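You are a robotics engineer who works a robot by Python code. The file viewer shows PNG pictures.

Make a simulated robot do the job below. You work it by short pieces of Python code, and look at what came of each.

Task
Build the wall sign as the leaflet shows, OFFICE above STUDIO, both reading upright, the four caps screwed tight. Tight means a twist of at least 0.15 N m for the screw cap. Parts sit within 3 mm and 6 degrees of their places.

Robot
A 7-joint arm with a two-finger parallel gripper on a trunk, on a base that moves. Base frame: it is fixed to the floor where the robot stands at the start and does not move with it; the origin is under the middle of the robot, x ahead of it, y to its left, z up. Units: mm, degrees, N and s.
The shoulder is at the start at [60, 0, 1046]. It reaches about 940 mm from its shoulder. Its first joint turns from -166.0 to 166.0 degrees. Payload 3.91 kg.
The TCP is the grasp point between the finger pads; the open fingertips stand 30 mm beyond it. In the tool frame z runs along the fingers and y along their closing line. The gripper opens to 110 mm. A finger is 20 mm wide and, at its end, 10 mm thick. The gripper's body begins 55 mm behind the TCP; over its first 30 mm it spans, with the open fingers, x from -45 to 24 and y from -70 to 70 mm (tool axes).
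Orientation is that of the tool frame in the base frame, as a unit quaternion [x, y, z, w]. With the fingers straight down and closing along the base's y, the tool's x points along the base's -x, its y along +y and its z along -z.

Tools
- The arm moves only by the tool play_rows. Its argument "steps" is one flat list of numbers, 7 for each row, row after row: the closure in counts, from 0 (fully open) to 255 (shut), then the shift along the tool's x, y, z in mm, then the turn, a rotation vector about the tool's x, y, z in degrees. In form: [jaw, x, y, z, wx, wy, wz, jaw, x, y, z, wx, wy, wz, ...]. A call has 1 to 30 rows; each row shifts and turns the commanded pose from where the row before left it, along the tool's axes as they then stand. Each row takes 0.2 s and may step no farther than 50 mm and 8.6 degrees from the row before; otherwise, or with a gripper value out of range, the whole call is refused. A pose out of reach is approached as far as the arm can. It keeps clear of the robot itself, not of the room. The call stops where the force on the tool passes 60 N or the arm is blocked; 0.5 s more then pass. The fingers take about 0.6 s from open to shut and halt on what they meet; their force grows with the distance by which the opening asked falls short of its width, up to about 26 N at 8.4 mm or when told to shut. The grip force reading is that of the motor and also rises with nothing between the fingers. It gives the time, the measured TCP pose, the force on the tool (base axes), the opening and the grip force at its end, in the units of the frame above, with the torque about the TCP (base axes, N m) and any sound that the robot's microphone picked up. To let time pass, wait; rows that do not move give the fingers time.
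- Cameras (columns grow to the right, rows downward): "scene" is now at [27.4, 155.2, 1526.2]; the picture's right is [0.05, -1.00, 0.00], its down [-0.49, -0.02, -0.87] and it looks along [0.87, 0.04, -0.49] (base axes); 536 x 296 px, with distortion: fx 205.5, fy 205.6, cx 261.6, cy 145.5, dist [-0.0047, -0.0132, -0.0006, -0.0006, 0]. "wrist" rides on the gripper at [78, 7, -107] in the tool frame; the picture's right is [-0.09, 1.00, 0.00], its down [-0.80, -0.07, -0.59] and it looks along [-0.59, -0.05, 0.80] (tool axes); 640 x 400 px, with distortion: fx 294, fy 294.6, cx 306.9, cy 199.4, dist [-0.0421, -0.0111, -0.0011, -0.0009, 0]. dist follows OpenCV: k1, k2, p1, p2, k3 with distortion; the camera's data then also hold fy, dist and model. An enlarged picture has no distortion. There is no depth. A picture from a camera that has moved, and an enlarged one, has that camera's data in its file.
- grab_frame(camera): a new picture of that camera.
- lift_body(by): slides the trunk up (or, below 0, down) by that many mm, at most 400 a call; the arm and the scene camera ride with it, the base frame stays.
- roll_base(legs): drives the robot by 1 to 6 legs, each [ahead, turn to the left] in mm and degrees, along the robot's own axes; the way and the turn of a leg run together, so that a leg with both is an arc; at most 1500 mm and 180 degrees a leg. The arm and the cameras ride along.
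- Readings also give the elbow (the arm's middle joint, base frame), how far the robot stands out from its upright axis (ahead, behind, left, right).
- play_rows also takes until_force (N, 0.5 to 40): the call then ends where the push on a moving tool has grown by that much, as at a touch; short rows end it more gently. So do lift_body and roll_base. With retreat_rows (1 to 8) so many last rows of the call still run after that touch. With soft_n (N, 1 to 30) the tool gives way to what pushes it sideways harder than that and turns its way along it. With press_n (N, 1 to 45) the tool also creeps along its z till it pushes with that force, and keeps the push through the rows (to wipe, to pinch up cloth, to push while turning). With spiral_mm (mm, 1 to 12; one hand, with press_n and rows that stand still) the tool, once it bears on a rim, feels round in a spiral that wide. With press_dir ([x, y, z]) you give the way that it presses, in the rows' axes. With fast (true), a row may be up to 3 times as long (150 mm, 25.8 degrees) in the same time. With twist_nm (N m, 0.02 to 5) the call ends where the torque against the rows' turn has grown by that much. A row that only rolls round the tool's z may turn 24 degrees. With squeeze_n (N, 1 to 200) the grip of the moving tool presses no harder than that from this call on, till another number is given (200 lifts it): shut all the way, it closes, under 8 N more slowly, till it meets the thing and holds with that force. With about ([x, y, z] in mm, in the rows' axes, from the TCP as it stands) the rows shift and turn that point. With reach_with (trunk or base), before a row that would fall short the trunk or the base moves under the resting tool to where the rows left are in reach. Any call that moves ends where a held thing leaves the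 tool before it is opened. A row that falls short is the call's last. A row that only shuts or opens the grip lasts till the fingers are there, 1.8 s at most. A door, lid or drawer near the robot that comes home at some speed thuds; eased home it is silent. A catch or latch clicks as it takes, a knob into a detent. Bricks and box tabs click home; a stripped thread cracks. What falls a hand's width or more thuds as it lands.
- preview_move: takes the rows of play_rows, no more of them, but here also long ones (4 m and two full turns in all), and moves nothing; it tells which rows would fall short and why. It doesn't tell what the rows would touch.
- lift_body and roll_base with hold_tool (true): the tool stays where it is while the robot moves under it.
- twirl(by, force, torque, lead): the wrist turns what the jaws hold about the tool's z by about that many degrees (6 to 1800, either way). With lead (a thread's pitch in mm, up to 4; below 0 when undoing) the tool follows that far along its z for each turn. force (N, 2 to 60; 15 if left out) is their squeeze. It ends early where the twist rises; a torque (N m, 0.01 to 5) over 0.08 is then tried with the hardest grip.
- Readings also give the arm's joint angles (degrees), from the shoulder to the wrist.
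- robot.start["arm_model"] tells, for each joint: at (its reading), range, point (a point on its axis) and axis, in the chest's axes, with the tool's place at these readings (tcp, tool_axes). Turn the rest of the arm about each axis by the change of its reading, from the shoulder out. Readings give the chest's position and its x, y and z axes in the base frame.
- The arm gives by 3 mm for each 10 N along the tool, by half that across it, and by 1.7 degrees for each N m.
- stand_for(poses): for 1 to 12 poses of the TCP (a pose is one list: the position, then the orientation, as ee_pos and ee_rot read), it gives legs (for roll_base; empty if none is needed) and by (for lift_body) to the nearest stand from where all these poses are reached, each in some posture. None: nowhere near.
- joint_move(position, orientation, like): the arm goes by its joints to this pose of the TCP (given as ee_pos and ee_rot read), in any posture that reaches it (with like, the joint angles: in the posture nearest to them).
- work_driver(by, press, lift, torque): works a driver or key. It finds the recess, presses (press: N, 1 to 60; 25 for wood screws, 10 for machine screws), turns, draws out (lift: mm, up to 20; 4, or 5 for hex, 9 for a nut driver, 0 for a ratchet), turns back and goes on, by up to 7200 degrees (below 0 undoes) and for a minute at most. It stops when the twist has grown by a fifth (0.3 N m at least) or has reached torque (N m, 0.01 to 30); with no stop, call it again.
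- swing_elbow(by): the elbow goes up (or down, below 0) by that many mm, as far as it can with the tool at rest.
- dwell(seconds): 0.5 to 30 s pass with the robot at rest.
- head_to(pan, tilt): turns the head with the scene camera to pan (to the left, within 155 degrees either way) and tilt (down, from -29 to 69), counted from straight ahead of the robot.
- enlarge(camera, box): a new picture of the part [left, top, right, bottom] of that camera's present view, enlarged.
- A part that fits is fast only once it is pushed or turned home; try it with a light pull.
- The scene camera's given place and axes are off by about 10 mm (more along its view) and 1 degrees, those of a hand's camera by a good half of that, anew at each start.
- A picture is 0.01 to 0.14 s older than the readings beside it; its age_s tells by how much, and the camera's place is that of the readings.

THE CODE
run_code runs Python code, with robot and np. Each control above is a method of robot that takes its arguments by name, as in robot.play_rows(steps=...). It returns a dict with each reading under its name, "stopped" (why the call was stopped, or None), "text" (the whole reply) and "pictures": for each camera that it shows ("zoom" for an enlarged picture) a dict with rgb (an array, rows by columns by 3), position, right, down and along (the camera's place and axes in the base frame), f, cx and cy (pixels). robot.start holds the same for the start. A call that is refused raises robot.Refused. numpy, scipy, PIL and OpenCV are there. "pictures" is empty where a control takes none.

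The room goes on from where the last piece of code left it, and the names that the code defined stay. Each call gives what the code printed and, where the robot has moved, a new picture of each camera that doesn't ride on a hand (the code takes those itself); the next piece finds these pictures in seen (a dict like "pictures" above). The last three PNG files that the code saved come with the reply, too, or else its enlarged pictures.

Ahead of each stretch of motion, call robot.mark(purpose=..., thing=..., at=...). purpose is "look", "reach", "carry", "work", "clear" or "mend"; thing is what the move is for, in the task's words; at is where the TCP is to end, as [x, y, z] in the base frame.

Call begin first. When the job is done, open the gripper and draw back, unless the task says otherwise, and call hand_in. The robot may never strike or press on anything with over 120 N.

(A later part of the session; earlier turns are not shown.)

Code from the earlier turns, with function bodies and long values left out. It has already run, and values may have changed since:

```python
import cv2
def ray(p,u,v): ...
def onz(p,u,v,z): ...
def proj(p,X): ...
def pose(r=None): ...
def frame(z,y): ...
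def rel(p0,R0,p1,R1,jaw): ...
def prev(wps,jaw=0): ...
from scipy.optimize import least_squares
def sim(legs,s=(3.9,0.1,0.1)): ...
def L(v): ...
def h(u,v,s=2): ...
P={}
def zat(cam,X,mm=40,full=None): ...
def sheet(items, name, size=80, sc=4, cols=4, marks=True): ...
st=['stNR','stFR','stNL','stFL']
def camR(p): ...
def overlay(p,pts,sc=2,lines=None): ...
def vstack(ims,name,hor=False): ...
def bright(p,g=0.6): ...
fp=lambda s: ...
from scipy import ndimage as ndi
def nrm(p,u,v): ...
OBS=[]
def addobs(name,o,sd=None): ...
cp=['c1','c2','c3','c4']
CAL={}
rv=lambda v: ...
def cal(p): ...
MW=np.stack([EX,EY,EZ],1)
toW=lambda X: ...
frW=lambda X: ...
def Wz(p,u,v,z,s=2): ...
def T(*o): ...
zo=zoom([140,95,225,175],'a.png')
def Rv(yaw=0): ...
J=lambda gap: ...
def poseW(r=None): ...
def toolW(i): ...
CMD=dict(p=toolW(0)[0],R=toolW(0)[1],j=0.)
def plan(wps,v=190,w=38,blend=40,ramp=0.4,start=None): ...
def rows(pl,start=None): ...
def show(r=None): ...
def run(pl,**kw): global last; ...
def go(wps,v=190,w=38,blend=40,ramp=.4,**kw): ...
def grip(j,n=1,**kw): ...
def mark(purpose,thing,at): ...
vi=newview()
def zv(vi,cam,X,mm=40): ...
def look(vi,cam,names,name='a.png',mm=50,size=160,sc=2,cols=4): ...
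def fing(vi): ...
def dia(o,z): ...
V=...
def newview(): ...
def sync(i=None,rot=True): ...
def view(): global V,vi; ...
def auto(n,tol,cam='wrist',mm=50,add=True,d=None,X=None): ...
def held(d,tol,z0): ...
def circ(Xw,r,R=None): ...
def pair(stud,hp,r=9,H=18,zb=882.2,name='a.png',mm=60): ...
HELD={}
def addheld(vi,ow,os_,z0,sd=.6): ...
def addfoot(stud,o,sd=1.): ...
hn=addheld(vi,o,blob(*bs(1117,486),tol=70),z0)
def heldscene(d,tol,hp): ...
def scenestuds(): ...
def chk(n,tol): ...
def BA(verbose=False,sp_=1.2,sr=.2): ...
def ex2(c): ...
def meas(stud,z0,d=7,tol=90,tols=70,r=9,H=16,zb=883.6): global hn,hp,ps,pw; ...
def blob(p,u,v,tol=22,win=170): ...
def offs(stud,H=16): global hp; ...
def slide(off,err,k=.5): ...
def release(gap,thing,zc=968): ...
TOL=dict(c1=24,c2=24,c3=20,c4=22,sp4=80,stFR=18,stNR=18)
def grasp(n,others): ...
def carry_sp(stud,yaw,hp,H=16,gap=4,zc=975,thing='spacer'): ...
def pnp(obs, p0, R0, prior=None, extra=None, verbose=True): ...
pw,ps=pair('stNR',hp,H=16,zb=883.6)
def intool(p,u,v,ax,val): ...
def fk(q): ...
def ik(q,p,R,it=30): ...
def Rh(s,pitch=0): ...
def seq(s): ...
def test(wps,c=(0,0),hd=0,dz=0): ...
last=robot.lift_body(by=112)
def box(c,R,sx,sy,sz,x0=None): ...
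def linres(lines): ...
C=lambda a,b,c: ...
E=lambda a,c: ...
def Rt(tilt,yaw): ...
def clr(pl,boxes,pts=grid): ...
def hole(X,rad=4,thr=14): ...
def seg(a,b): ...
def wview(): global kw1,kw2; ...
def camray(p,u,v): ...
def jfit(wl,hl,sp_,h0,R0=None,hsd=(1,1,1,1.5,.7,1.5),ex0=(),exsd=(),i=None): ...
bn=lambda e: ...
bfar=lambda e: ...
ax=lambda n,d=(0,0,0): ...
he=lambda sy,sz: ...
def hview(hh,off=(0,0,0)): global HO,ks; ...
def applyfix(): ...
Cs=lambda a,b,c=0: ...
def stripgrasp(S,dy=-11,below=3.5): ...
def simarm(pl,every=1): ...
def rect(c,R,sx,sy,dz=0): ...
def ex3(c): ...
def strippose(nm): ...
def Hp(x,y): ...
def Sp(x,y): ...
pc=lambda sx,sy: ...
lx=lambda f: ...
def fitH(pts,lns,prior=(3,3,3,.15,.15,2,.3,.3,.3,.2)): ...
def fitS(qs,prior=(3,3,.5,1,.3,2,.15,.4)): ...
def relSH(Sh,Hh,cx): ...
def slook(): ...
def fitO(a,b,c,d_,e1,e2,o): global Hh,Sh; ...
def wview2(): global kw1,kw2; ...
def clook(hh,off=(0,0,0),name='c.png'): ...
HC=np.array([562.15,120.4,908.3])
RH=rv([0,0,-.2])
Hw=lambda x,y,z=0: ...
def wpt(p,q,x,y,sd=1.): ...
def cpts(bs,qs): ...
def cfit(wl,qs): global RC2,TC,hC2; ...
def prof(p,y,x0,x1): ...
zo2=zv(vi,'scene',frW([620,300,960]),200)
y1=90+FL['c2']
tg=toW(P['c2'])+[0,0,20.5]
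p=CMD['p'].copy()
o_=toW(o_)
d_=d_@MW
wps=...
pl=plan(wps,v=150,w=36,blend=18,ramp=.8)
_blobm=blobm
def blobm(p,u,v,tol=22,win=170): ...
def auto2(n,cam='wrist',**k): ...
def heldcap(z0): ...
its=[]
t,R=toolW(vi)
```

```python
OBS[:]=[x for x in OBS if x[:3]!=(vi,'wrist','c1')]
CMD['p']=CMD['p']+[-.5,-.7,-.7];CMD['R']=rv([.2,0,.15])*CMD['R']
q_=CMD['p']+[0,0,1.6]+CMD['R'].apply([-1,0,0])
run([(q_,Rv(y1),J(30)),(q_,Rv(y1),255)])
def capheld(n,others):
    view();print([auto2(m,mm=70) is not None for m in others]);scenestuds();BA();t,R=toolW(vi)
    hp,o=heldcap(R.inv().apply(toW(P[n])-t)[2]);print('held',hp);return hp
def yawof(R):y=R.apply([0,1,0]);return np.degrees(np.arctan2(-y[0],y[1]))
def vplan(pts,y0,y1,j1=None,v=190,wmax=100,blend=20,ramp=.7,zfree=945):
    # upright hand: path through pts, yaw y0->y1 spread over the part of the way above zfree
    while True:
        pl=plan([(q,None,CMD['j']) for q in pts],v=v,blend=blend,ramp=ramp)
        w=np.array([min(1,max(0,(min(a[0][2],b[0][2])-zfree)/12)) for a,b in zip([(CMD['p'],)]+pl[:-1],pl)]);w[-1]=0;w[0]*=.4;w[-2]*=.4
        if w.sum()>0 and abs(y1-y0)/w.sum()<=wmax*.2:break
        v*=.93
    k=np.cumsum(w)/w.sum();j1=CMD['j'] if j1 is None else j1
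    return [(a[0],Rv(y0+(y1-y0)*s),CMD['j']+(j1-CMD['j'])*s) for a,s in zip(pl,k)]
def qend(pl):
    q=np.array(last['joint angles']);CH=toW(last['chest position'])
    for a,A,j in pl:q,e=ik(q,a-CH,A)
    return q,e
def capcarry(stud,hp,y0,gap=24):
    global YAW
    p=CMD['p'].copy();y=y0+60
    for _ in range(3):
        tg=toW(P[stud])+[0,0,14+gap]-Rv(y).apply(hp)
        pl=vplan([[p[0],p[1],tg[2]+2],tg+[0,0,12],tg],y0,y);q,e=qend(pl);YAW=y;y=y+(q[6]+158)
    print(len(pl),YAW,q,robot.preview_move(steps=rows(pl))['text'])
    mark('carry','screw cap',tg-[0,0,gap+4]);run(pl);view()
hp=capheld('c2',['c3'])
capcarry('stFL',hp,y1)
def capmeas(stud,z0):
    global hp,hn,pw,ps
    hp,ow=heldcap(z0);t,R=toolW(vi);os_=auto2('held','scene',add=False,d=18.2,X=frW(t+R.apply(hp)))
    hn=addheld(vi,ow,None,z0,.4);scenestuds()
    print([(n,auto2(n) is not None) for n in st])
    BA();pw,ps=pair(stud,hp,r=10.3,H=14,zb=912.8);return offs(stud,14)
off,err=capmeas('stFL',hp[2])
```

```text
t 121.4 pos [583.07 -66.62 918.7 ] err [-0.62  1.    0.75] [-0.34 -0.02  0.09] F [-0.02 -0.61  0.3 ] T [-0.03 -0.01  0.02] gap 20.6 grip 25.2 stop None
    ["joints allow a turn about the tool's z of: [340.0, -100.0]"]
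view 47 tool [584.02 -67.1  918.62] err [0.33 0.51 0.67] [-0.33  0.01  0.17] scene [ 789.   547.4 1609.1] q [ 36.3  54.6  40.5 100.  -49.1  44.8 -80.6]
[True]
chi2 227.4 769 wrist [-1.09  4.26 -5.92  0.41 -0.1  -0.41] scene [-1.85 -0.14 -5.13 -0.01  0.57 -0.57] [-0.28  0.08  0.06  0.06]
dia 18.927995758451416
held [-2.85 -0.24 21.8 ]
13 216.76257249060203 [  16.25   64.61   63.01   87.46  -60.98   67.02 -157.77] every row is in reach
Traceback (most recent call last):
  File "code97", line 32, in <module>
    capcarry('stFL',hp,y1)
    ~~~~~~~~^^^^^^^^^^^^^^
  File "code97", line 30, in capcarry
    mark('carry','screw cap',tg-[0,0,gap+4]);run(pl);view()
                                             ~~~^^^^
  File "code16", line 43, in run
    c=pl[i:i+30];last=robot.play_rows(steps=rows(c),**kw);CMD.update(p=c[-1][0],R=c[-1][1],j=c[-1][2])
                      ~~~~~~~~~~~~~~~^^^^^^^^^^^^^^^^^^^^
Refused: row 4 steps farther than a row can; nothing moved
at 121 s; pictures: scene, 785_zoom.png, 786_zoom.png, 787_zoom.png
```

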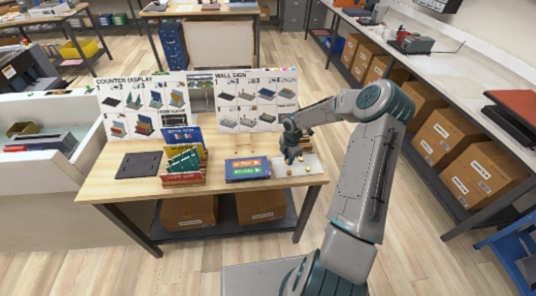

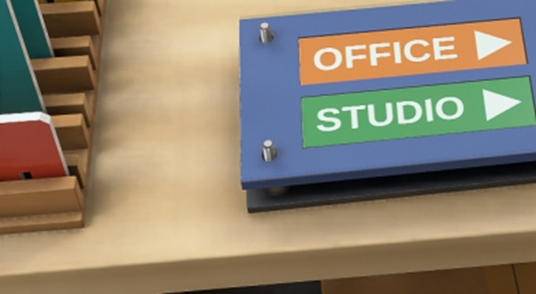

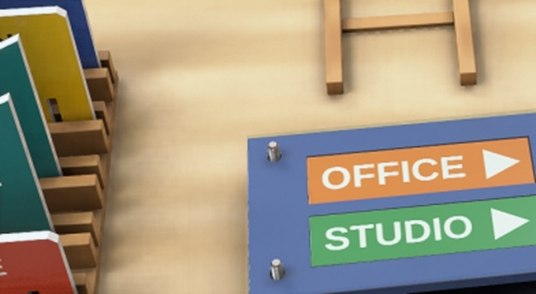

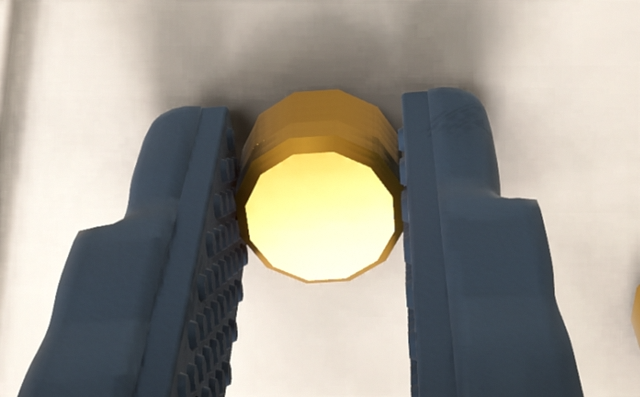

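```python
p46=its[1][1];D0=dia(blob(p46,*its[1][2],tol=-5),P['c2'][2]);print('ref dia',D0,p46['f'])
def capfit(z0=20):
    # subpixel outline of the cap's top face, in the tool frame
    t,R=toolW(vi);p=zv(vi,'wrist',frW(t+R.apply([0,0,z0])),36);return capfit_(p,z0)
def capfit_(p,z0,c0=(0,0)):
    im=p['rgb'].astype(float).sum(2);c=np.array(c0,float);RwM=CAL['Rw'].as_matrix()
    a=np.radians(np.arange(0,360,3.));rs=np.arange(5.5,12.5,.02)
    for it in range(4):
        X=np.stack([c[0]+np.outer(np.cos(a),rs),c[1]+np.outer(np.sin(a),rs),np.full((len(a),len(rs)),z0)],-1);q=(X-CAL['tw'])@RwM
        u=q[...,0]/q[...,2]*p['f']*CAL['kw']+p['cx'];v=q[...,1]/q[...,2]*p['f']*CAL['kw']+p['cy']
        g=np.abs(ndi.gaussian_filter1d(ndi.map_coordinates(im,[v,u],order=1),4,axis=1,order=1));r=[]
        for gi in g:
            i=np.argmax(gi>max(.3*gi.max(),1.5));r.append(rs[i+np.argmax(gi[i:i+14])])
        r=np.array(r);A=np.stack([np.cos(a),np.sin(a),a*0+1,np.cos(12*a),np.sin(12*a)],1);w=np.ones(len(a))
        for _ in range(8):x=np.linalg.lstsq(A*w[:,None],r*w,rcond=None)[0];e=r-A@x;w=1/(1+(e/max(.08,1.5*np.median(abs(e))))**2)
        c=c+x[:2]
    return c,2*x[2],np.median(abs(e)),p
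c,DR,e,_=capfit_(p46,19.0);print(c,DR,e)
def heldcap2(z0=20):
    c,d,e,p=capfit(z0);X=np.array([c[0],c[1],z0]);X=CAL['tw']+(X-CAL['tw'])*DR/d;print('cap in tool',X,d,e)
    t,R=toolW(vi);return X,(p,*proj(cal(p),frW(t+R.apply(X)))[0])
hp,o=heldcap2();t,R=toolW(vi)
overlay(cal(o[0]),[],1,[circ(t+R.apply(hp),9.1,R),circ(t+R.apply(hp+[0,0,14]),10.5,R)]).save('a.png')
```

```text
ref dia 18.640241618906604 863.7
[-1.14 -0.77] 18.608824249931548 0.026607151288415842
cap in tool [-1.53 -0.05 19.51] 18.67743084552317 0.013790556956284838
at 121 s; pictures: a.png
```

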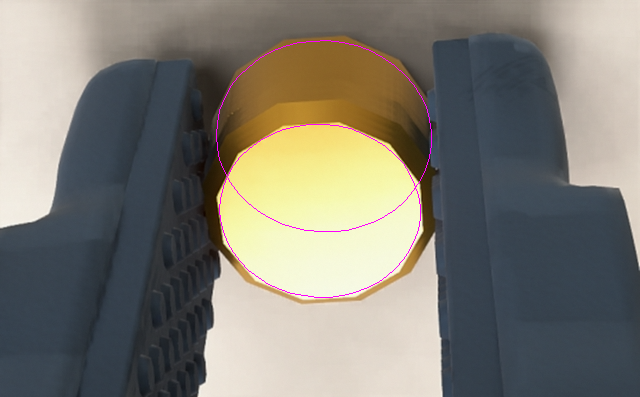

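```python
_vplan=vplan
def vplan(pts,y0,y1,j1=None,**k):return _vplan(pts,y0,y1,j1,wmax=41.5,zfree=k.pop('zfree',934),**k)
capcarry('stFL',hp,y1)
def capmeas(stud,z0):
    global hp,hn,pw,ps
    hp,ow=heldcap2(z0)
    hn=addheld(vi,ow,None,hp[2],.2);scenestuds()
    print([(n,auto2(n) is not None) for n in st if n not in CAPPED])
    BA();pw,ps=pair(stud,hp,r=10.7,H=14,zb=912.8);return offs(stud,14)
CAPPED=[]
off,err=capmeas('stFL',hp[2])
```

```text
18 216.91792740299522 [  16.3    64.57   62.73   87.82  -61.01   66.61 -157.79] every row is in reach
t 125.5 pos [603.83 202.24 975.5 ] err [ 0.04  1.4  -0.87] [-0.23  0.28 -0.05] F [-0.15  0.75 -0.6 ] T [ 0.04 -0.02  0.02] gap 20.6 grip 26.6 stop None
    ["joints allow a turn about the tool's z of: [360.0, -20.0]"]
view 48 tool [604.12 201.93 975.29] err [ 0.33  1.09 -1.09] [-0.27  0.23 -0.04] scene [ 789.2  547.5 1608.6] q [  15.9   64.4   61.9   87.5  -60.4   66.4 -158.1]
cap in tool [ 0.08  0.3  16.3 ] 19.0713180775663 0.10258110548927313
[('stNR', False), ('stFR', False), ('stNL', False), ('stFL', False)]
chi2 228.3 783 wrist [-1.09  4.26 -5.92  0.41 -0.1  -0.41] scene [-1.85 -0.16 -5.13 -0.01  0.57 -0.57] [-0.28  0.08  0.06  0.06]
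hp [ 0.08  0.3  16.3 ] bottom off [ 1.63  1.7  26.14] tool err [ 0.26  1.15 -1.06]
at 125 s; pictures: scene, a.png
```

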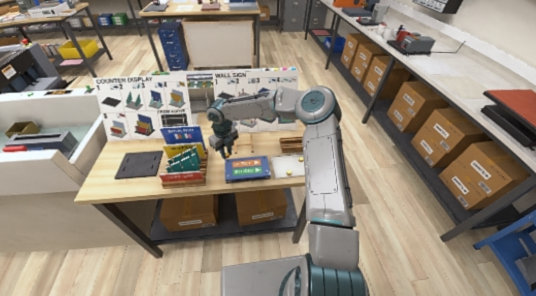

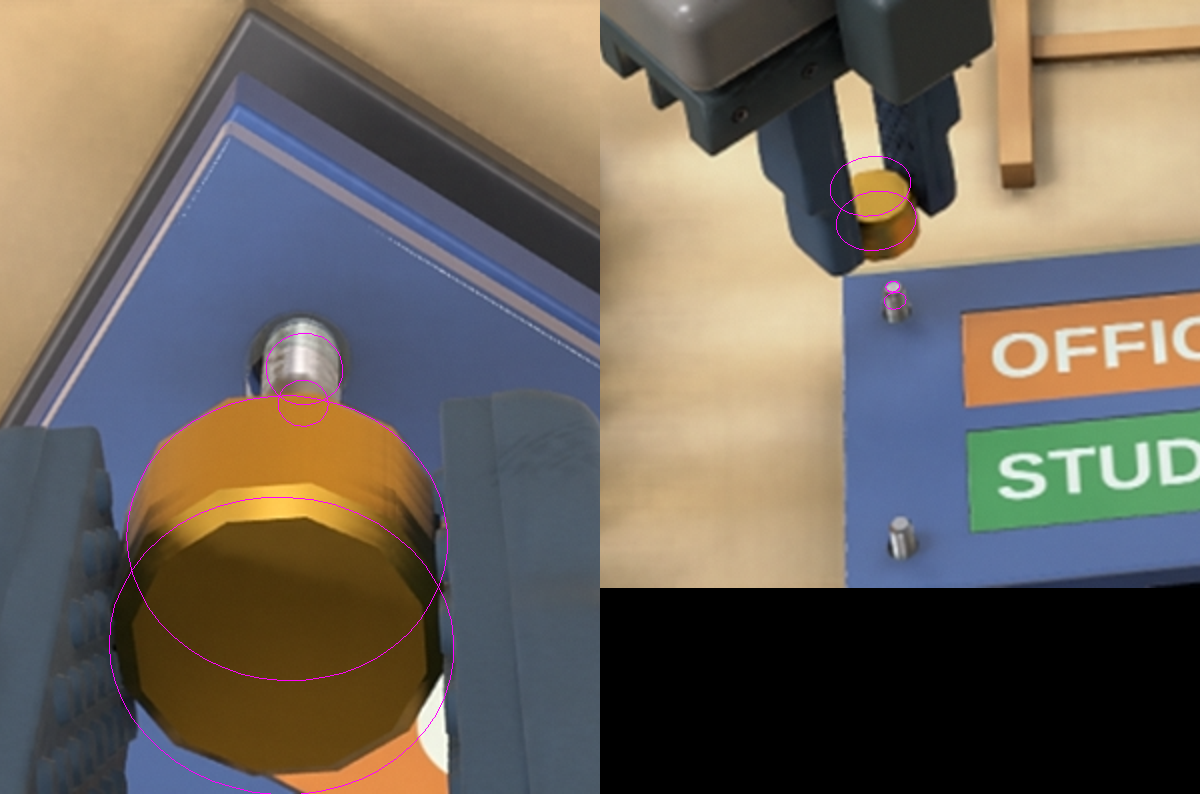

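```python
OBS[:]=[x for x in OBS if x[2]!=hn];HELD.pop(hn);BA()
hp=np.array([-1.53,-.05,19.5])
def cappair(stud):
    global pw,ps
    t,R=toolW(vi);S=toW(P[stud]);L_=[circ(S,1.9),circ([S[0],S[1],909],3),circ(t+R.apply(hp),9.3,R),circ(t+R.apply(hp+[0,0,14]),10.8,R)]
    pw=zv(vi,'wrist',frW(S),60);ps=zv(vi,'scene',frW(t+R.apply(hp+[0,0,14])),30)
    a=overlay(bright(cal(pw),.8),[frW(Hw(x,y,.7)) for x in(54.7,-54.7) for y in(94.7,-94.7)]+[frW(Hw(x,y,.7)) for x in(38,4,-4,-38) for y in(62.4,-62.4)],2,L_[:2]).crop((340,0,940,794))
    b=overlay(bright(cal(ps),.8),[x[1] for x in fing(vi)],6,[L_[0]]+L_[2:]).crop((1308,485,1908,1279))
    vstack([a,b],'a.png',True);off=t+R.apply(hp+[0,0,14])-S;print('off',off,'err',t-CMD['p']);return off,t-CMD['p']
off,err=cappair('stFL')
```

```text
chi2 228.3 783 wrist [-1.09  4.26 -5.92  0.41 -0.1  -0.41] scene [-1.85 -0.16 -5.13 -0.01  0.57 -0.57] [-0.28  0.08  0.06  0.06]
off [ 0.12  0.99 22.95] err [ 0.26  1.15 -1.06]
at 125 s; pictures: a.png
```

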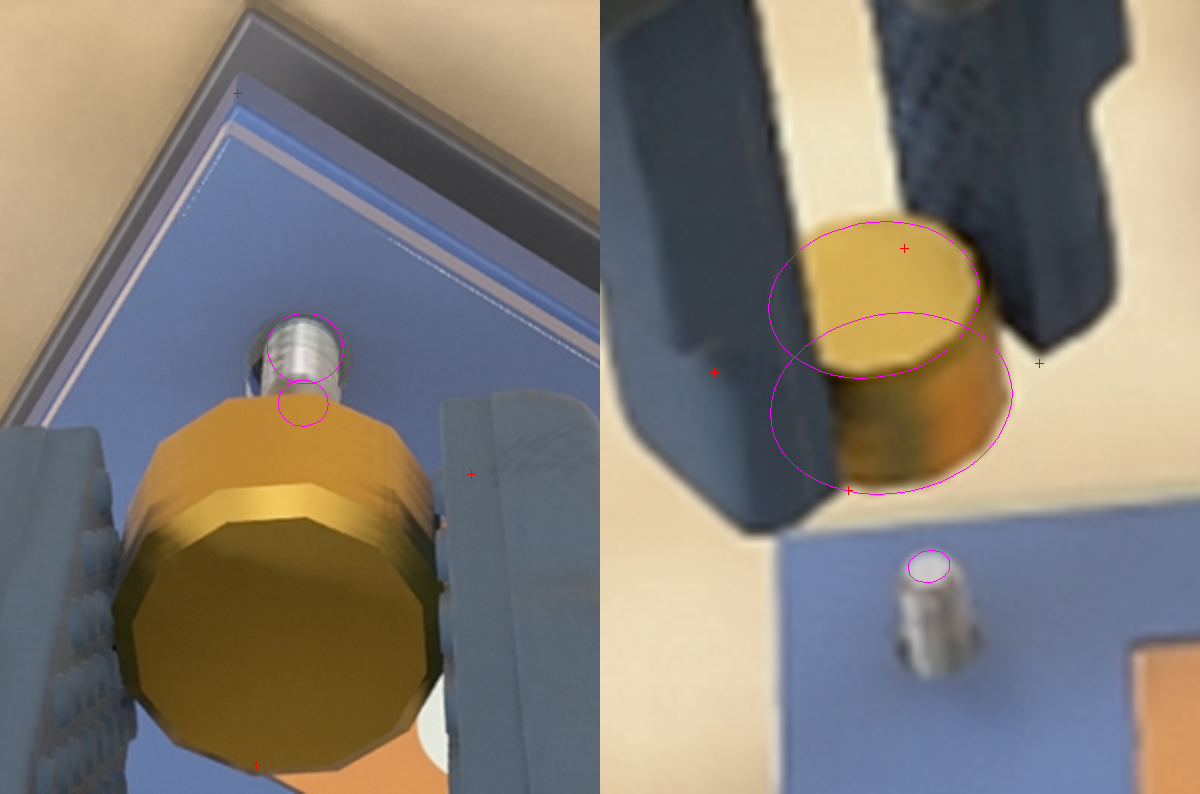

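```python
def capset(off,err,k=.35):
    p=CMD['p'].copy();q=p-off+k*err;g=p[2]-q[2]
    zs=[z for z in(g-2,g-6.5,g-11,g-15.5) if z>5]+[z for z in(4,2.2) if z<g-.5]+[.8,-.4,-1.4,-2.4,-3.4,-4.4,-5.4,-6.4,-7.4,-8.4]
    mark('carry','screw cap',q-[0,0,5])
    Q=CMD['R'];ok=run([(np.array([q[0],q[1],q[2]+z]),Q,255) for z in zs],until_force=4)
    if not ok:CMD.update(p=np.array([q[0],q[1],CMD['p'][2]]),R=Q)
    view()
capset(off+[.4,.2,0],err+[.4,.2,0]);off,err=cappair('stFL')
```

```text
t 127.9 pos [604.33 200.7  950.4 ] err [0.84 0.59 5.75] [-0.13  0.22 -0.16] F [-0.9   0.08  1.  ] T [0.04 0.   0.01] gap 20.6 grip 25.7 stop stopped in row 9: the force on the tool changed by as much as was asked; the commanded pose now lies on the row's line, as far along as the tool got
    ["joints allow a turn about the tool's z of: [360.0, -20.0]", "stopped in row 9: the force on the tool changed by as much as was asked; the commanded pose now lies on the row's line, as far along as the tool got"]
view 49 tool [604.72 200.65 950.1 ] err [ 1.22  0.54 -0.3 ] [-0.14  0.17 -0.11] scene [ 789.2  547.7 1609.9] q [  15.7   66.7   60.9   87.9  -62.8   64.6 -157. ]
off [ 0.82 -0.26 -2.25] err [ 1.22  0.54 -0.3 ]
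at 128 s; pictures: scene, a.png
```

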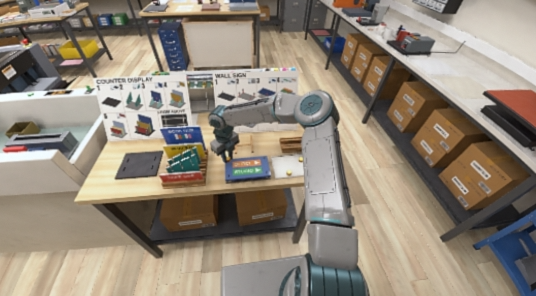

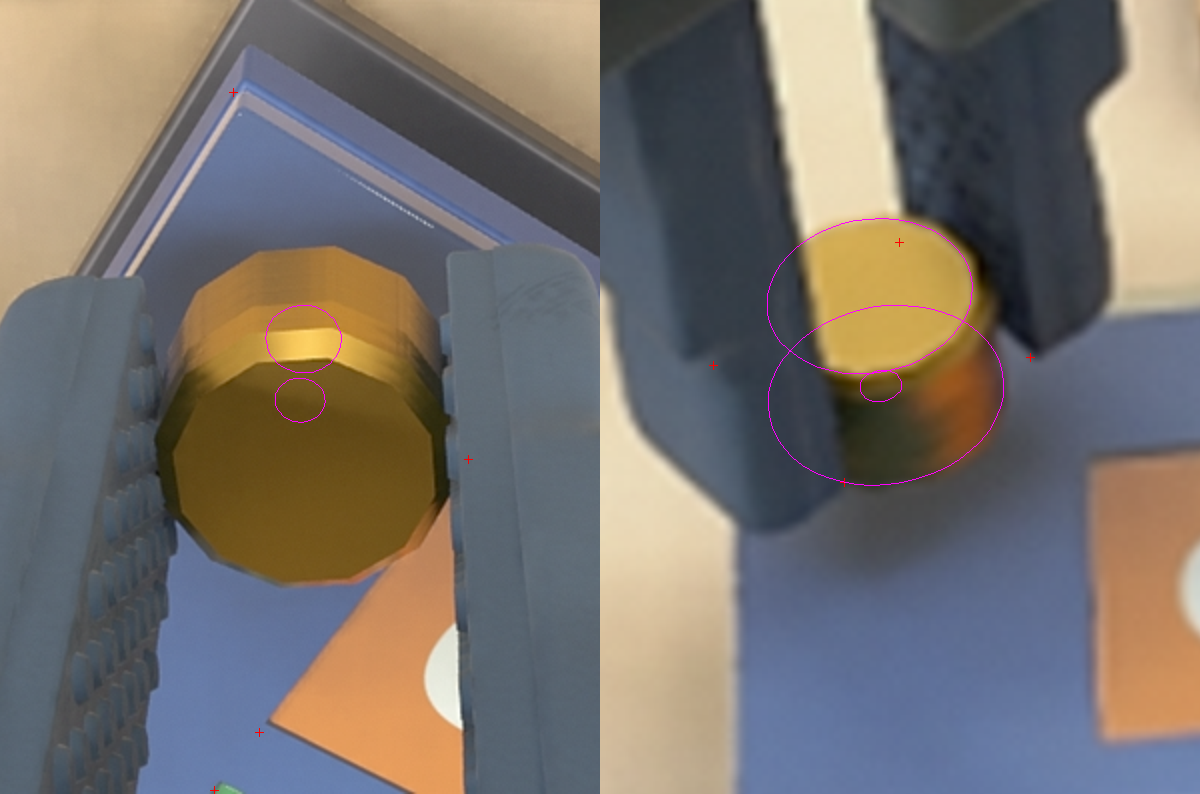

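```python
def screw(deg,step=8.5,press=5,tw=.1):
    global last,YAW
    n=int(np.ceil(abs(deg)/step));y0=yawof(poseW()[1]);q0=last['joint angles'][6];ax_=CMD['p']+CMD['R'].apply([hp[0],hp[1],0])
    kw=dict(press_n=press) if press else {}
    last=robot.play_rows(steps=[255,0,0,0,0,0,deg/n]*n,about=[float(hp[0]),float(hp[1]),0.],twist_nm=tw,**kw)
    d=deg if not last['stopped'] else (y0-yawof(poseW()[1])-(last['joint angles'][6]-q0)+180)%360-180+(last['joint angles'][6]-q0)
    YAW-=d;CMD['R']=CMD['R']*rv([0,0,d]);CMD['p']=ax_-CMD['R'].apply([hp[0],hp[1],0]);CMD['p'][2]=poseW()[0][2]-.25*last['wrist_force'][2]
    print('turned',d,'yaw',YAW);show();return d
mark('work','screw cap',CMD['p']-[0,0,3])
screw(255);view();off,err=cappair('stFL')
```

```text
turned 255 yaw -38.08207259700478
t 134.3 pos [602.69 201.15 949.6 ] err [1.62 0.93 1.65] [ 0.08 -0.22 -0.08] F [-0.64  1.36  6.6 ] T [ 0.1  -0.09  0.01] gap 20.6 grip 26.0 stop None
    ["joints allow a turn about the tool's z of: [150.0, -270.0]"]
view 50 tool [602.64 200.96 949.69] err [1.57 0.75 1.74] [ 0.06 -0.09 -0.02] scene [ 789.4  548.1 1609.9] q [-16.2  48.3   5.6  88.6  -6.   43.4  62.6]
off [ 1.34  0.06 -2.67] err [1.57 0.75 1.74]
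at 134 s; pictures: scene, a.png
```

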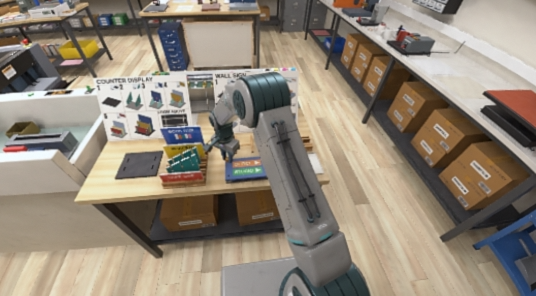

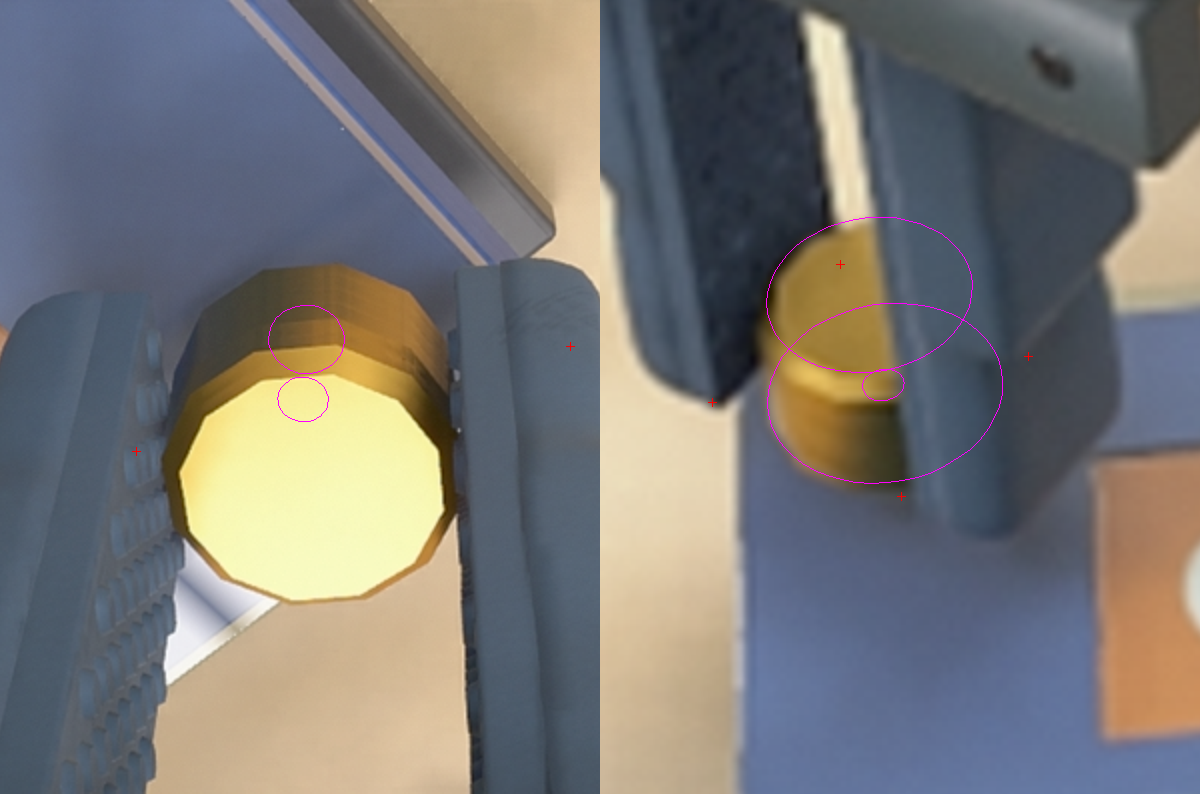

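```python
screw(136);view();off,err=cappair('stFL');print(toW(last['elbow']))
```

```text
turned 136 yaw -174.08207259700478
t 137.9 pos [603.88 199.98 948.5 ] err [0.11 0.64 1.2 ] [-0.08 -0.08 -0.01] F [0.1 1.  4.8] T [-0.01  0.08  0.02] gap 20.6 grip 26.0 stop None
    ["joints allow a turn about the tool's z of: [20.0, -360.0]"]
view 51 tool [603.58 200.1  948.34] err [-0.19  0.76  1.04] [-0.05 -0.07 -0.06] scene [ 789.6  548.1 1609.8] q [-38.2  52.  -28.2  88.1  30.3  47.6 172.8]
off [-0.44  0.01 -4.03] err [-0.19  0.76  1.04]
[ 324.56  189.31 1364.4 ]
at 138 s; pictures: scene, a.png
```

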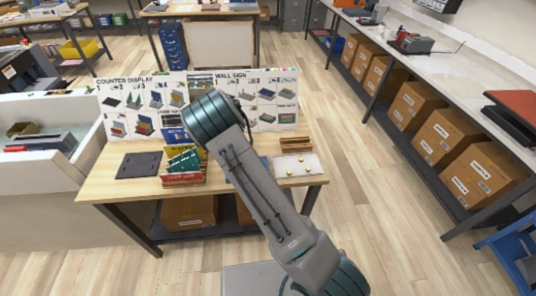

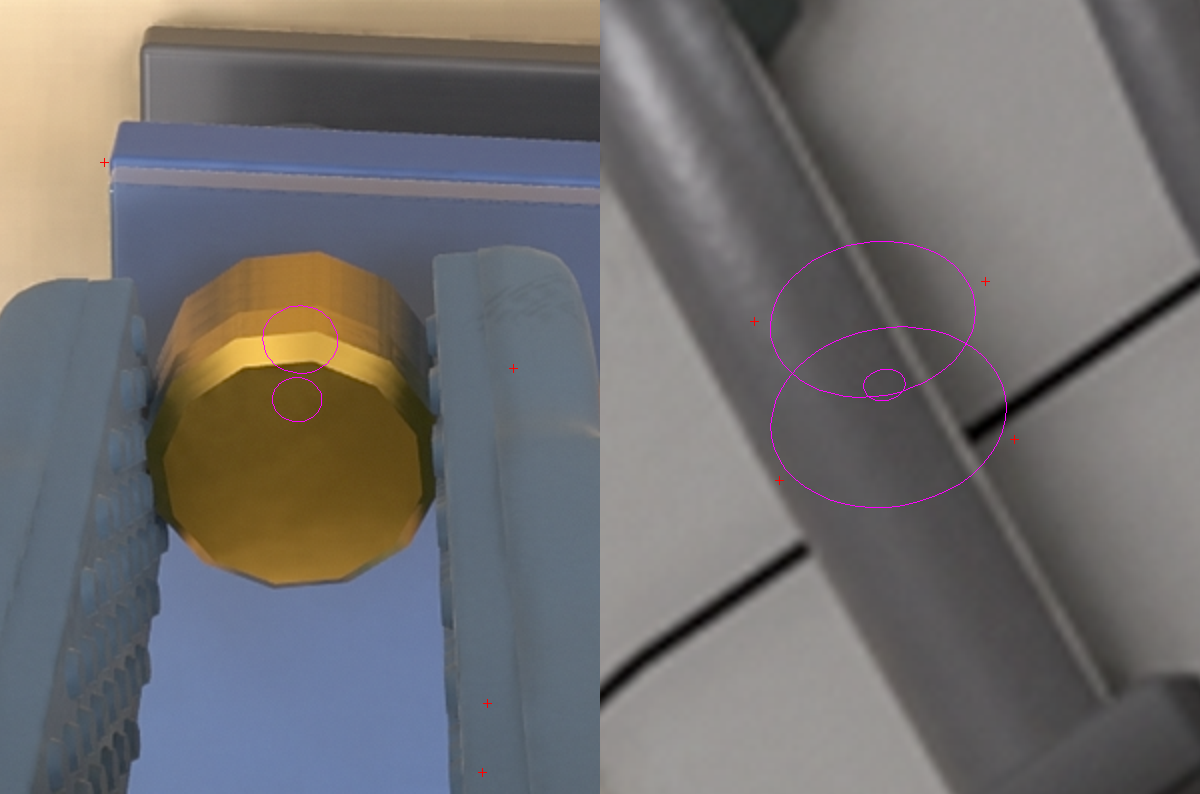

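```python
def rewind(deg=360,lift=1.0):
    global last,YAW,hp
    ax_=CMD['p']+CMD['R'].apply([hp[0],hp[1],0]);fz=max(0,last['wrist_force'][2]);dz=.25*fz
    n=int(np.ceil(deg/23.5))+1;w=np.ones(n);w[0]=w[-1]=.5;w*=deg/w.sum()
    stp=[255,0,0,-dz,0,0,0, round(J(34)),0,0,0,0,0,0, round(J(34)),hp[0],hp[1],-lift,0,0,0]
    for a in w:stp+=[round(J(34)),0,0,0,0,0,-a]
    last=robot.play_rows(steps=[float(x) for x in stp]);YAW+=deg;CMD.update(p=ax_+[0,0,dz+lift],R=CMD['R']*rv([0,0,-deg]),j=J(34));show()
rewind();view();hp,o=heldcap2();off,err=cappair('stFL')
```

```text
t 142.5 pos [603.21 199.2  949.6 ] err [ 0.96 -0.03  0.1 ] [-0.32  0.18  0.08] F [ 0.59 -0.12 -0.3 ] T [0.03 0.03 0.01] gap 33.8 grip 0.0 stop None
    ["joints allow a turn about the tool's z of: [360.0, -50.0]"]
view 52 tool [602.72 199.57 948.78] err [ 0.47  0.34 -0.72] [-0.34  0.09  0.11] scene [ 789.6  547.7 1609.6] q [  10.2   59.5   48.4   88.5  -51.1   56.4 -131.8]
cap in tool [ 0.36 -0.65 19.26] 18.712558121437816 0.03040699562677407
off [ 0.41  0.1  -3.35] err [ 0.47  0.34 -0.72]
at 142 s; pictures: scene, a.png
```

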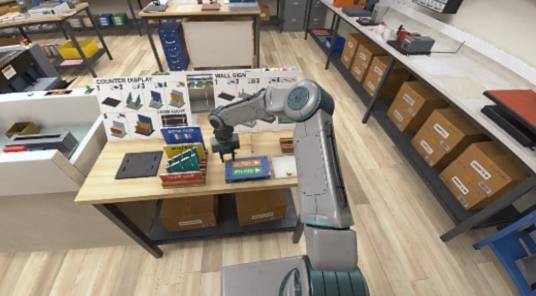

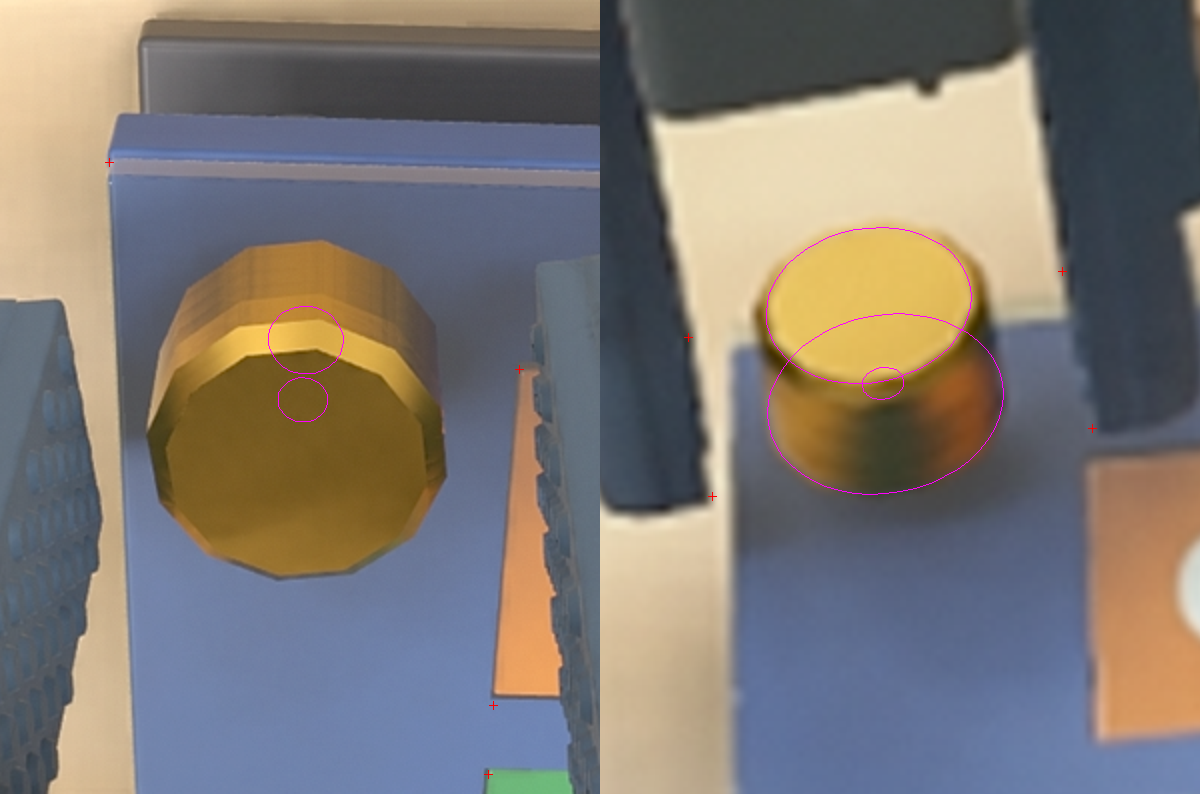

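```python
def captop(stud,z=929):
    X=P[stud].copy();X[2]=z;o=auto2('held','scene',add=False,d=18.2,X=X)
    if o is None:return None
    oo,dd=ray(cal(o[0]),*o[1:]);oo=toW(oo);dd=dd@MW;S=toW(P[stud]);return (oo+dd*(S[0]-oo[0])/dd[0]-S).round(2)
scenestuds();CAPPED=['stFL'];OBS[:]=[x for x in OBS if not(x[0]>48 and x[2]=='stFL')]
def scenestuds():
    for n in st:
        if n not in CAPPED:auto(n,45,'scene')
BA();print('top',captop('stFL'))
def screw2(deg,step=14,press=5,tw=.08,close=True,sq=None):
    global last,YAW
    n=int(np.ceil(abs(deg)/step));y0=yawof(poseW()[1]);q0=last['joint angles'][6]
    kw=dict(press_n=press) if press else {}
    if sq:kw['squeeze_n']=sq
    last=robot.play_rows(steps=([255,0,0,0,0,0,0] if close else [])+[255,0,0,0,0,0,deg/n]*n,twist_nm=tw,**kw)
    dq=last['joint angles'][6]-q0
    d=deg if not last['stopped'] else (y0-yawof(poseW()[1])-dq+180)%360-180+dq
    YAW-=d;CMD['R']=CMD['R']*rv([0,0,d]);CMD['j']=255;CMD['p']=np.array([CMD['p'][0],CMD['p'][1],poseW()[0][2]-.25*last['wrist_force'][2]])
    print('turned',d,'yaw',YAW);show();return d
screw2(385,sq=14);view();off,err=cappair('stFL')
```

```text
chi2 233.5 811 wrist [-1.1   4.26 -5.92  0.42 -0.1  -0.41] scene [-1.84 -0.21 -5.14 -0.02  0.57 -0.57] [-0.28  0.08  0.06  0.06]
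top [ 0.   -0.06 11.6 ]
turned 380.8378237246774 yaw -194.91989632168216
t 150.0 pos [598.03 203.33 945.  ] err [-4.21  4.1   0.25] [1.45 1.57 0.1 ] F [-0.04 -0.71  1.  ] T [ 0.01 -0.05  0.02] gap 20.7 grip 13.0 stop stopped in row 29: the torque grew by the amount asked; the commanded pose is now the measured one
    ['out of reach, approached as far as the arm can: row 29 (row 29: joint 7 at its end (1 is at the shoulder); short by 0.0 mm and 1.0 degrees)', "joints allow a turn about the tool's z of: [0.0, -360.0]", 'stopped in row 29: the torque grew by the amount asked; the commanded pose is now the measured one']
view 53 tool [597.73 202.99 944.73] err [-4.51  3.76 -0.02] [1.43 1.6  0.13] scene [ 790.1  547.7 1609.5] q [-59.1  74.1 -70.4  88.7  73.5  73.7 170.6]
off [-5.23  4.4  -7.38] err [-4.51  3.76 -0.02]
at 150 s; pictures: scene, a.png
```

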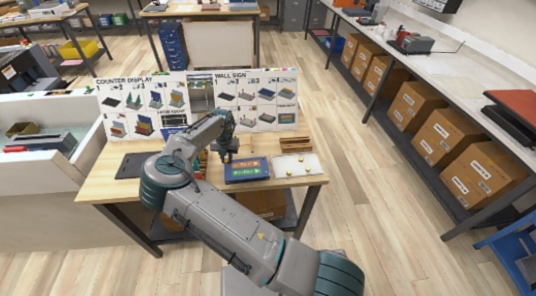

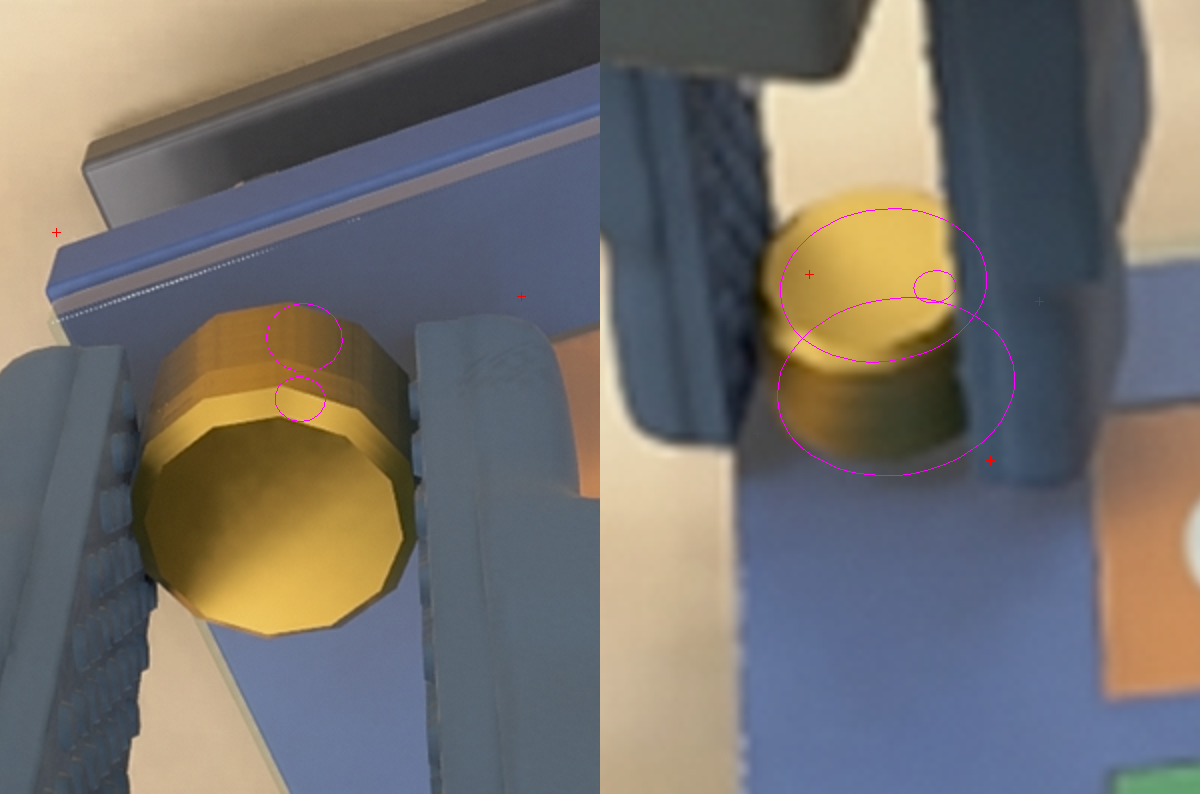

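```python
print(toW(last['elbow']))
ks=zv(vi,'scene',frW([562,120,912]),30);overlay(cal(ks),[P[n] for n in st],2).save('b.png')
zo3=zv(vi,'scene',frW([620,300,960]),300);overlay(zo3,[],1).save('c.png')
hp,o=heldcap2();overlay(cal(V['wrist']),[],2).save('a.png')
```

```text
[ 282.08  301.62 1249.4 ]
cap in tool [-0.01 -0.26 17.43] 18.975501983864792 0.09391259984830036
at 150 s; pictures: b.png, c.png, a.png
```

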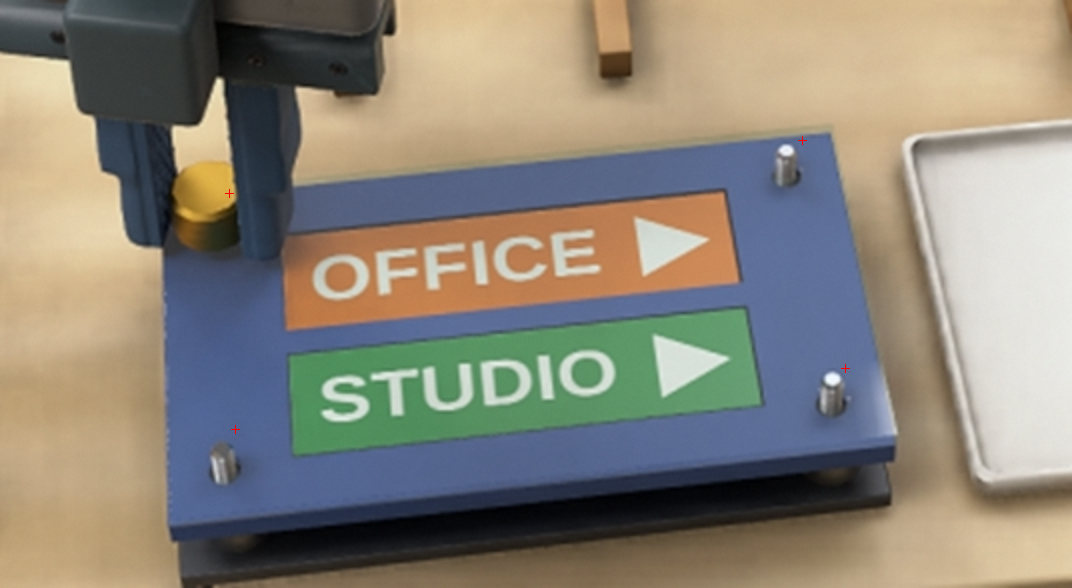

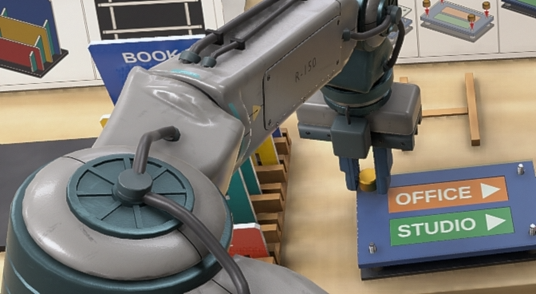

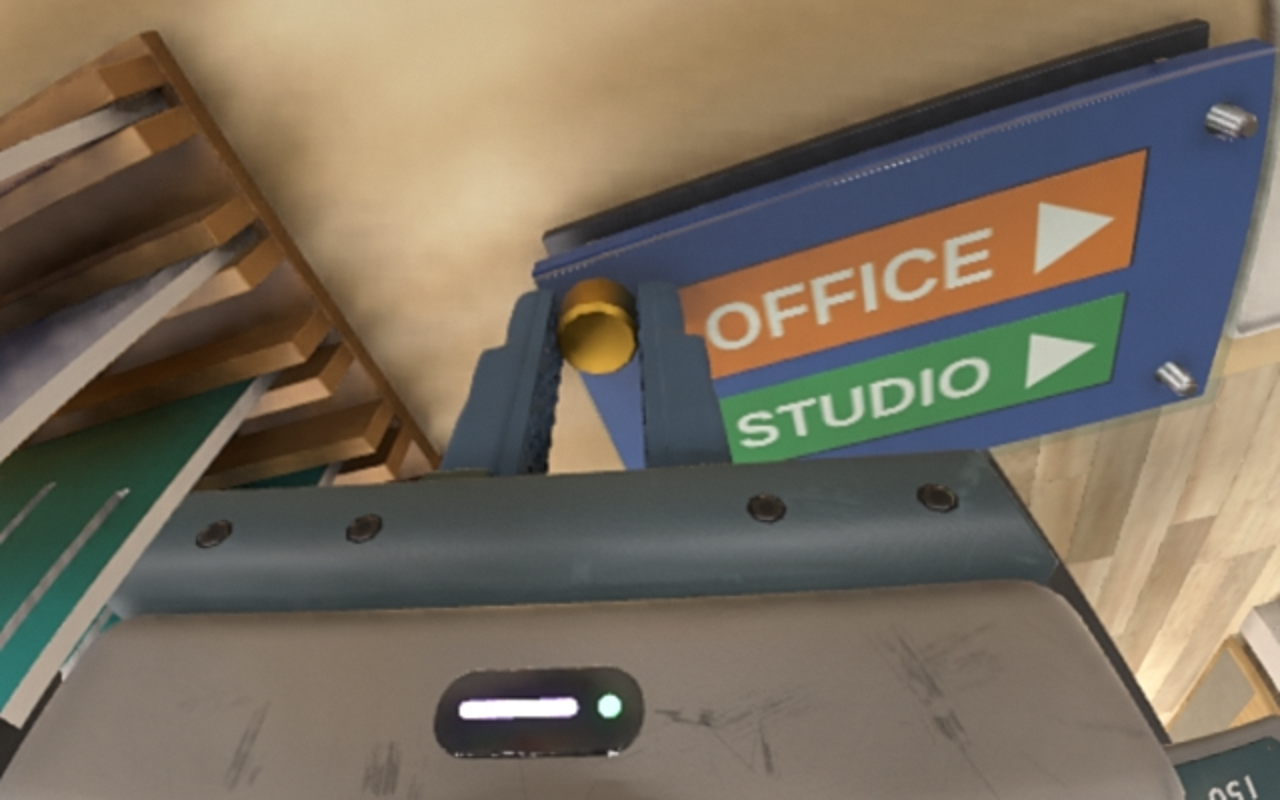

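```python
LEFT=['c1','c3','c4'];OLD={n:toW(P[n]) for n in st};OC=np.mean(list(OLD.values()),0);HC0=np.array([562.15,120.4,908.3])
def signpose(obs):
    A=np.array([OLD[n]-OC for n in obs]);B=np.array(list(obs.values()))
    so=least_squares(lambda x:(OC+[x[0],x[1],0]+rv([0,0,x[2]]).apply(A)-B)[:,:2].ravel(),np.zeros(3));x=so.x;print('sign shift',x,'res',so.fun)
    global HC,RH
    for n in st:P[n+'2']=frW(OC+[x[0],x[1],0]+rv([0,0,x[2]]).apply(OLD[n]-OC))
    HC=HC0+[x[0],x[1],0];RH=rv([0,0,x[2]-.2])
print([auto(m,22,'scene') is not None for m in LEFT]);BA()
bs=look(vi,'scene',[(n,frW(Wz(ks,*q,918.8))) for n,q in(('stFR',(786,149)),('stNR',(832,379)),('stNL',(221,448)))],'a.png',size=53,sc=6)
```

```text
[True, True, True]
chi2 236.9 823 wrist [-1.11  4.26 -5.92  0.42 -0.1  -0.41] scene [-1.91 -0.23 -5.15 -0.02  0.57 -0.57] [-0.28  0.08  0.06  0.06]
at 150 s; pictures: a.png
```

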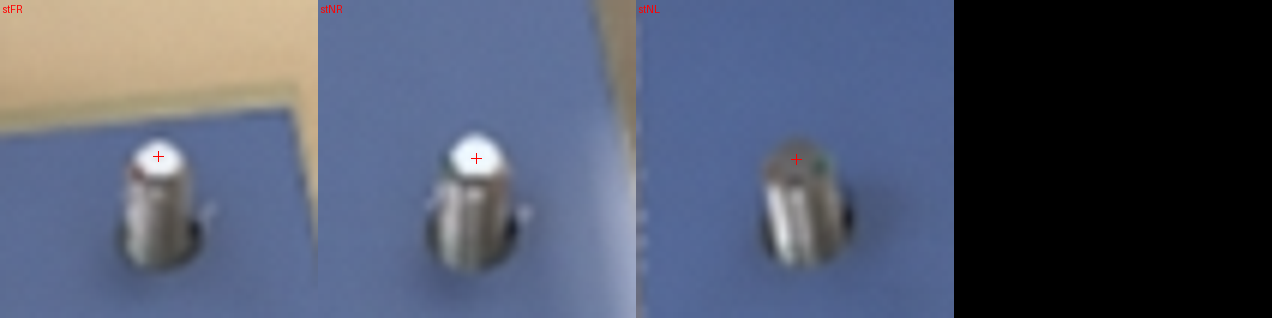

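```python
def onst(o):return toW(onz(cal(o[0]),*o[1:],OC[2]))
signpose(dict(stFR=onst(bs(159,158)),stNR=onst(bs(476,156)),stNL=onst(bs(796,157))))
t,R=toolW(vi);S=toW(P['stFL2']);print('cap vs stud',t+R.apply(hp)-S)
CMD.update(p=t,R=R,j=255);YAW=yawof(R)-360 if yawof(R)>0 else yawof(R);print(YAW)
def rewind2(tg,deg):
    global last,YAW
    n=int(np.ceil(deg/23.5))+1;w=np.ones(n);w[0]=w[-1]=.5;w*=deg/w.sum();j=round(J(34))
    dz=.25*max(0,last['wrist_force'][2]);p=CMD['p']+[0,0,dz]
    pl=([(p,CMD['R'],255)] if dz>.6 else [])+[(p,CMD['R'],j),(np.array(tg,float),Rv(YAW),j)]
    stp=rows(pl)
    for a in w:stp+=[j,0,0,0,0,0,-a]
    last=robot.play_rows(steps=[float(x) for x in stp],squeeze_n=200);YAW+=deg;CMD.update(p=np.array(tg,float),R=Rv(YAW),j=j);show()
mark('work','screw cap',S+[0,0,31.5])
rewind2(S+[0,0,31.5],360);view();print([auto(m,22,'scene') is not None for m in LEFT]);BA()
hp,o=heldcap2();off,err=cappair('stFL2');print('top',captop('stFL2'))
def resign():
    ob={}
    for n in st:
        if n not in CAPPED:
            o=auto(n+'2',45,'scene',add=False)
            if o:ob[n]=onst(o)
    print({n:(v-toW(P[n+'2'])).round(2) for n,v in ob.items()})
    if len(ob)>1:signpose(ob)
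resign()
```

```text
sign shift [-3.98  3.74  0.83] res [-0.08  0.12  0.02 -0.09  0.06 -0.03]
cap vs stud [-0.06 -0.54  8.44]
-194.81619681011816
t 154.3 pos [595.92 206.42 949.1 ] err [-1.48  2.15 -1.27] [-0.26 -0.02 -0.17] F [ 0.25 -0.26  0.7 ] T [ 0.03 -0.02  0.01] gap 33.8 grip 0.0 stop None
    ["joints allow a turn about the tool's z of: [360.0, -70.0]"]
view 54 tool [596.05 206.21 949.61] err [-1.35  1.94 -0.76] [-0.25  0.01 -0.13] scene [ 789.2  547.5 1609.6] q [ -28.2   48.2  -10.9   89.5   11.5   43.5 -152.5]
[False, True, True]
chi2 238.2 833 wrist [-1.1   4.26 -5.92  0.42 -0.1  -0.41] scene [-1.89 -0.21 -5.14 -0.02  0.57 -0.57] [-0.28  0.08  0.06  0.06]
cap in tool [ 1.57  1.51 21.06] 18.460996374083184 0.01837069915547307
off [-0.18 -0.06 -4.34] err [-1.31  1.96 -0.79]
top [ 0.   -0.07  9.84]
{}
at 154 s; pictures: scene, a.png
```

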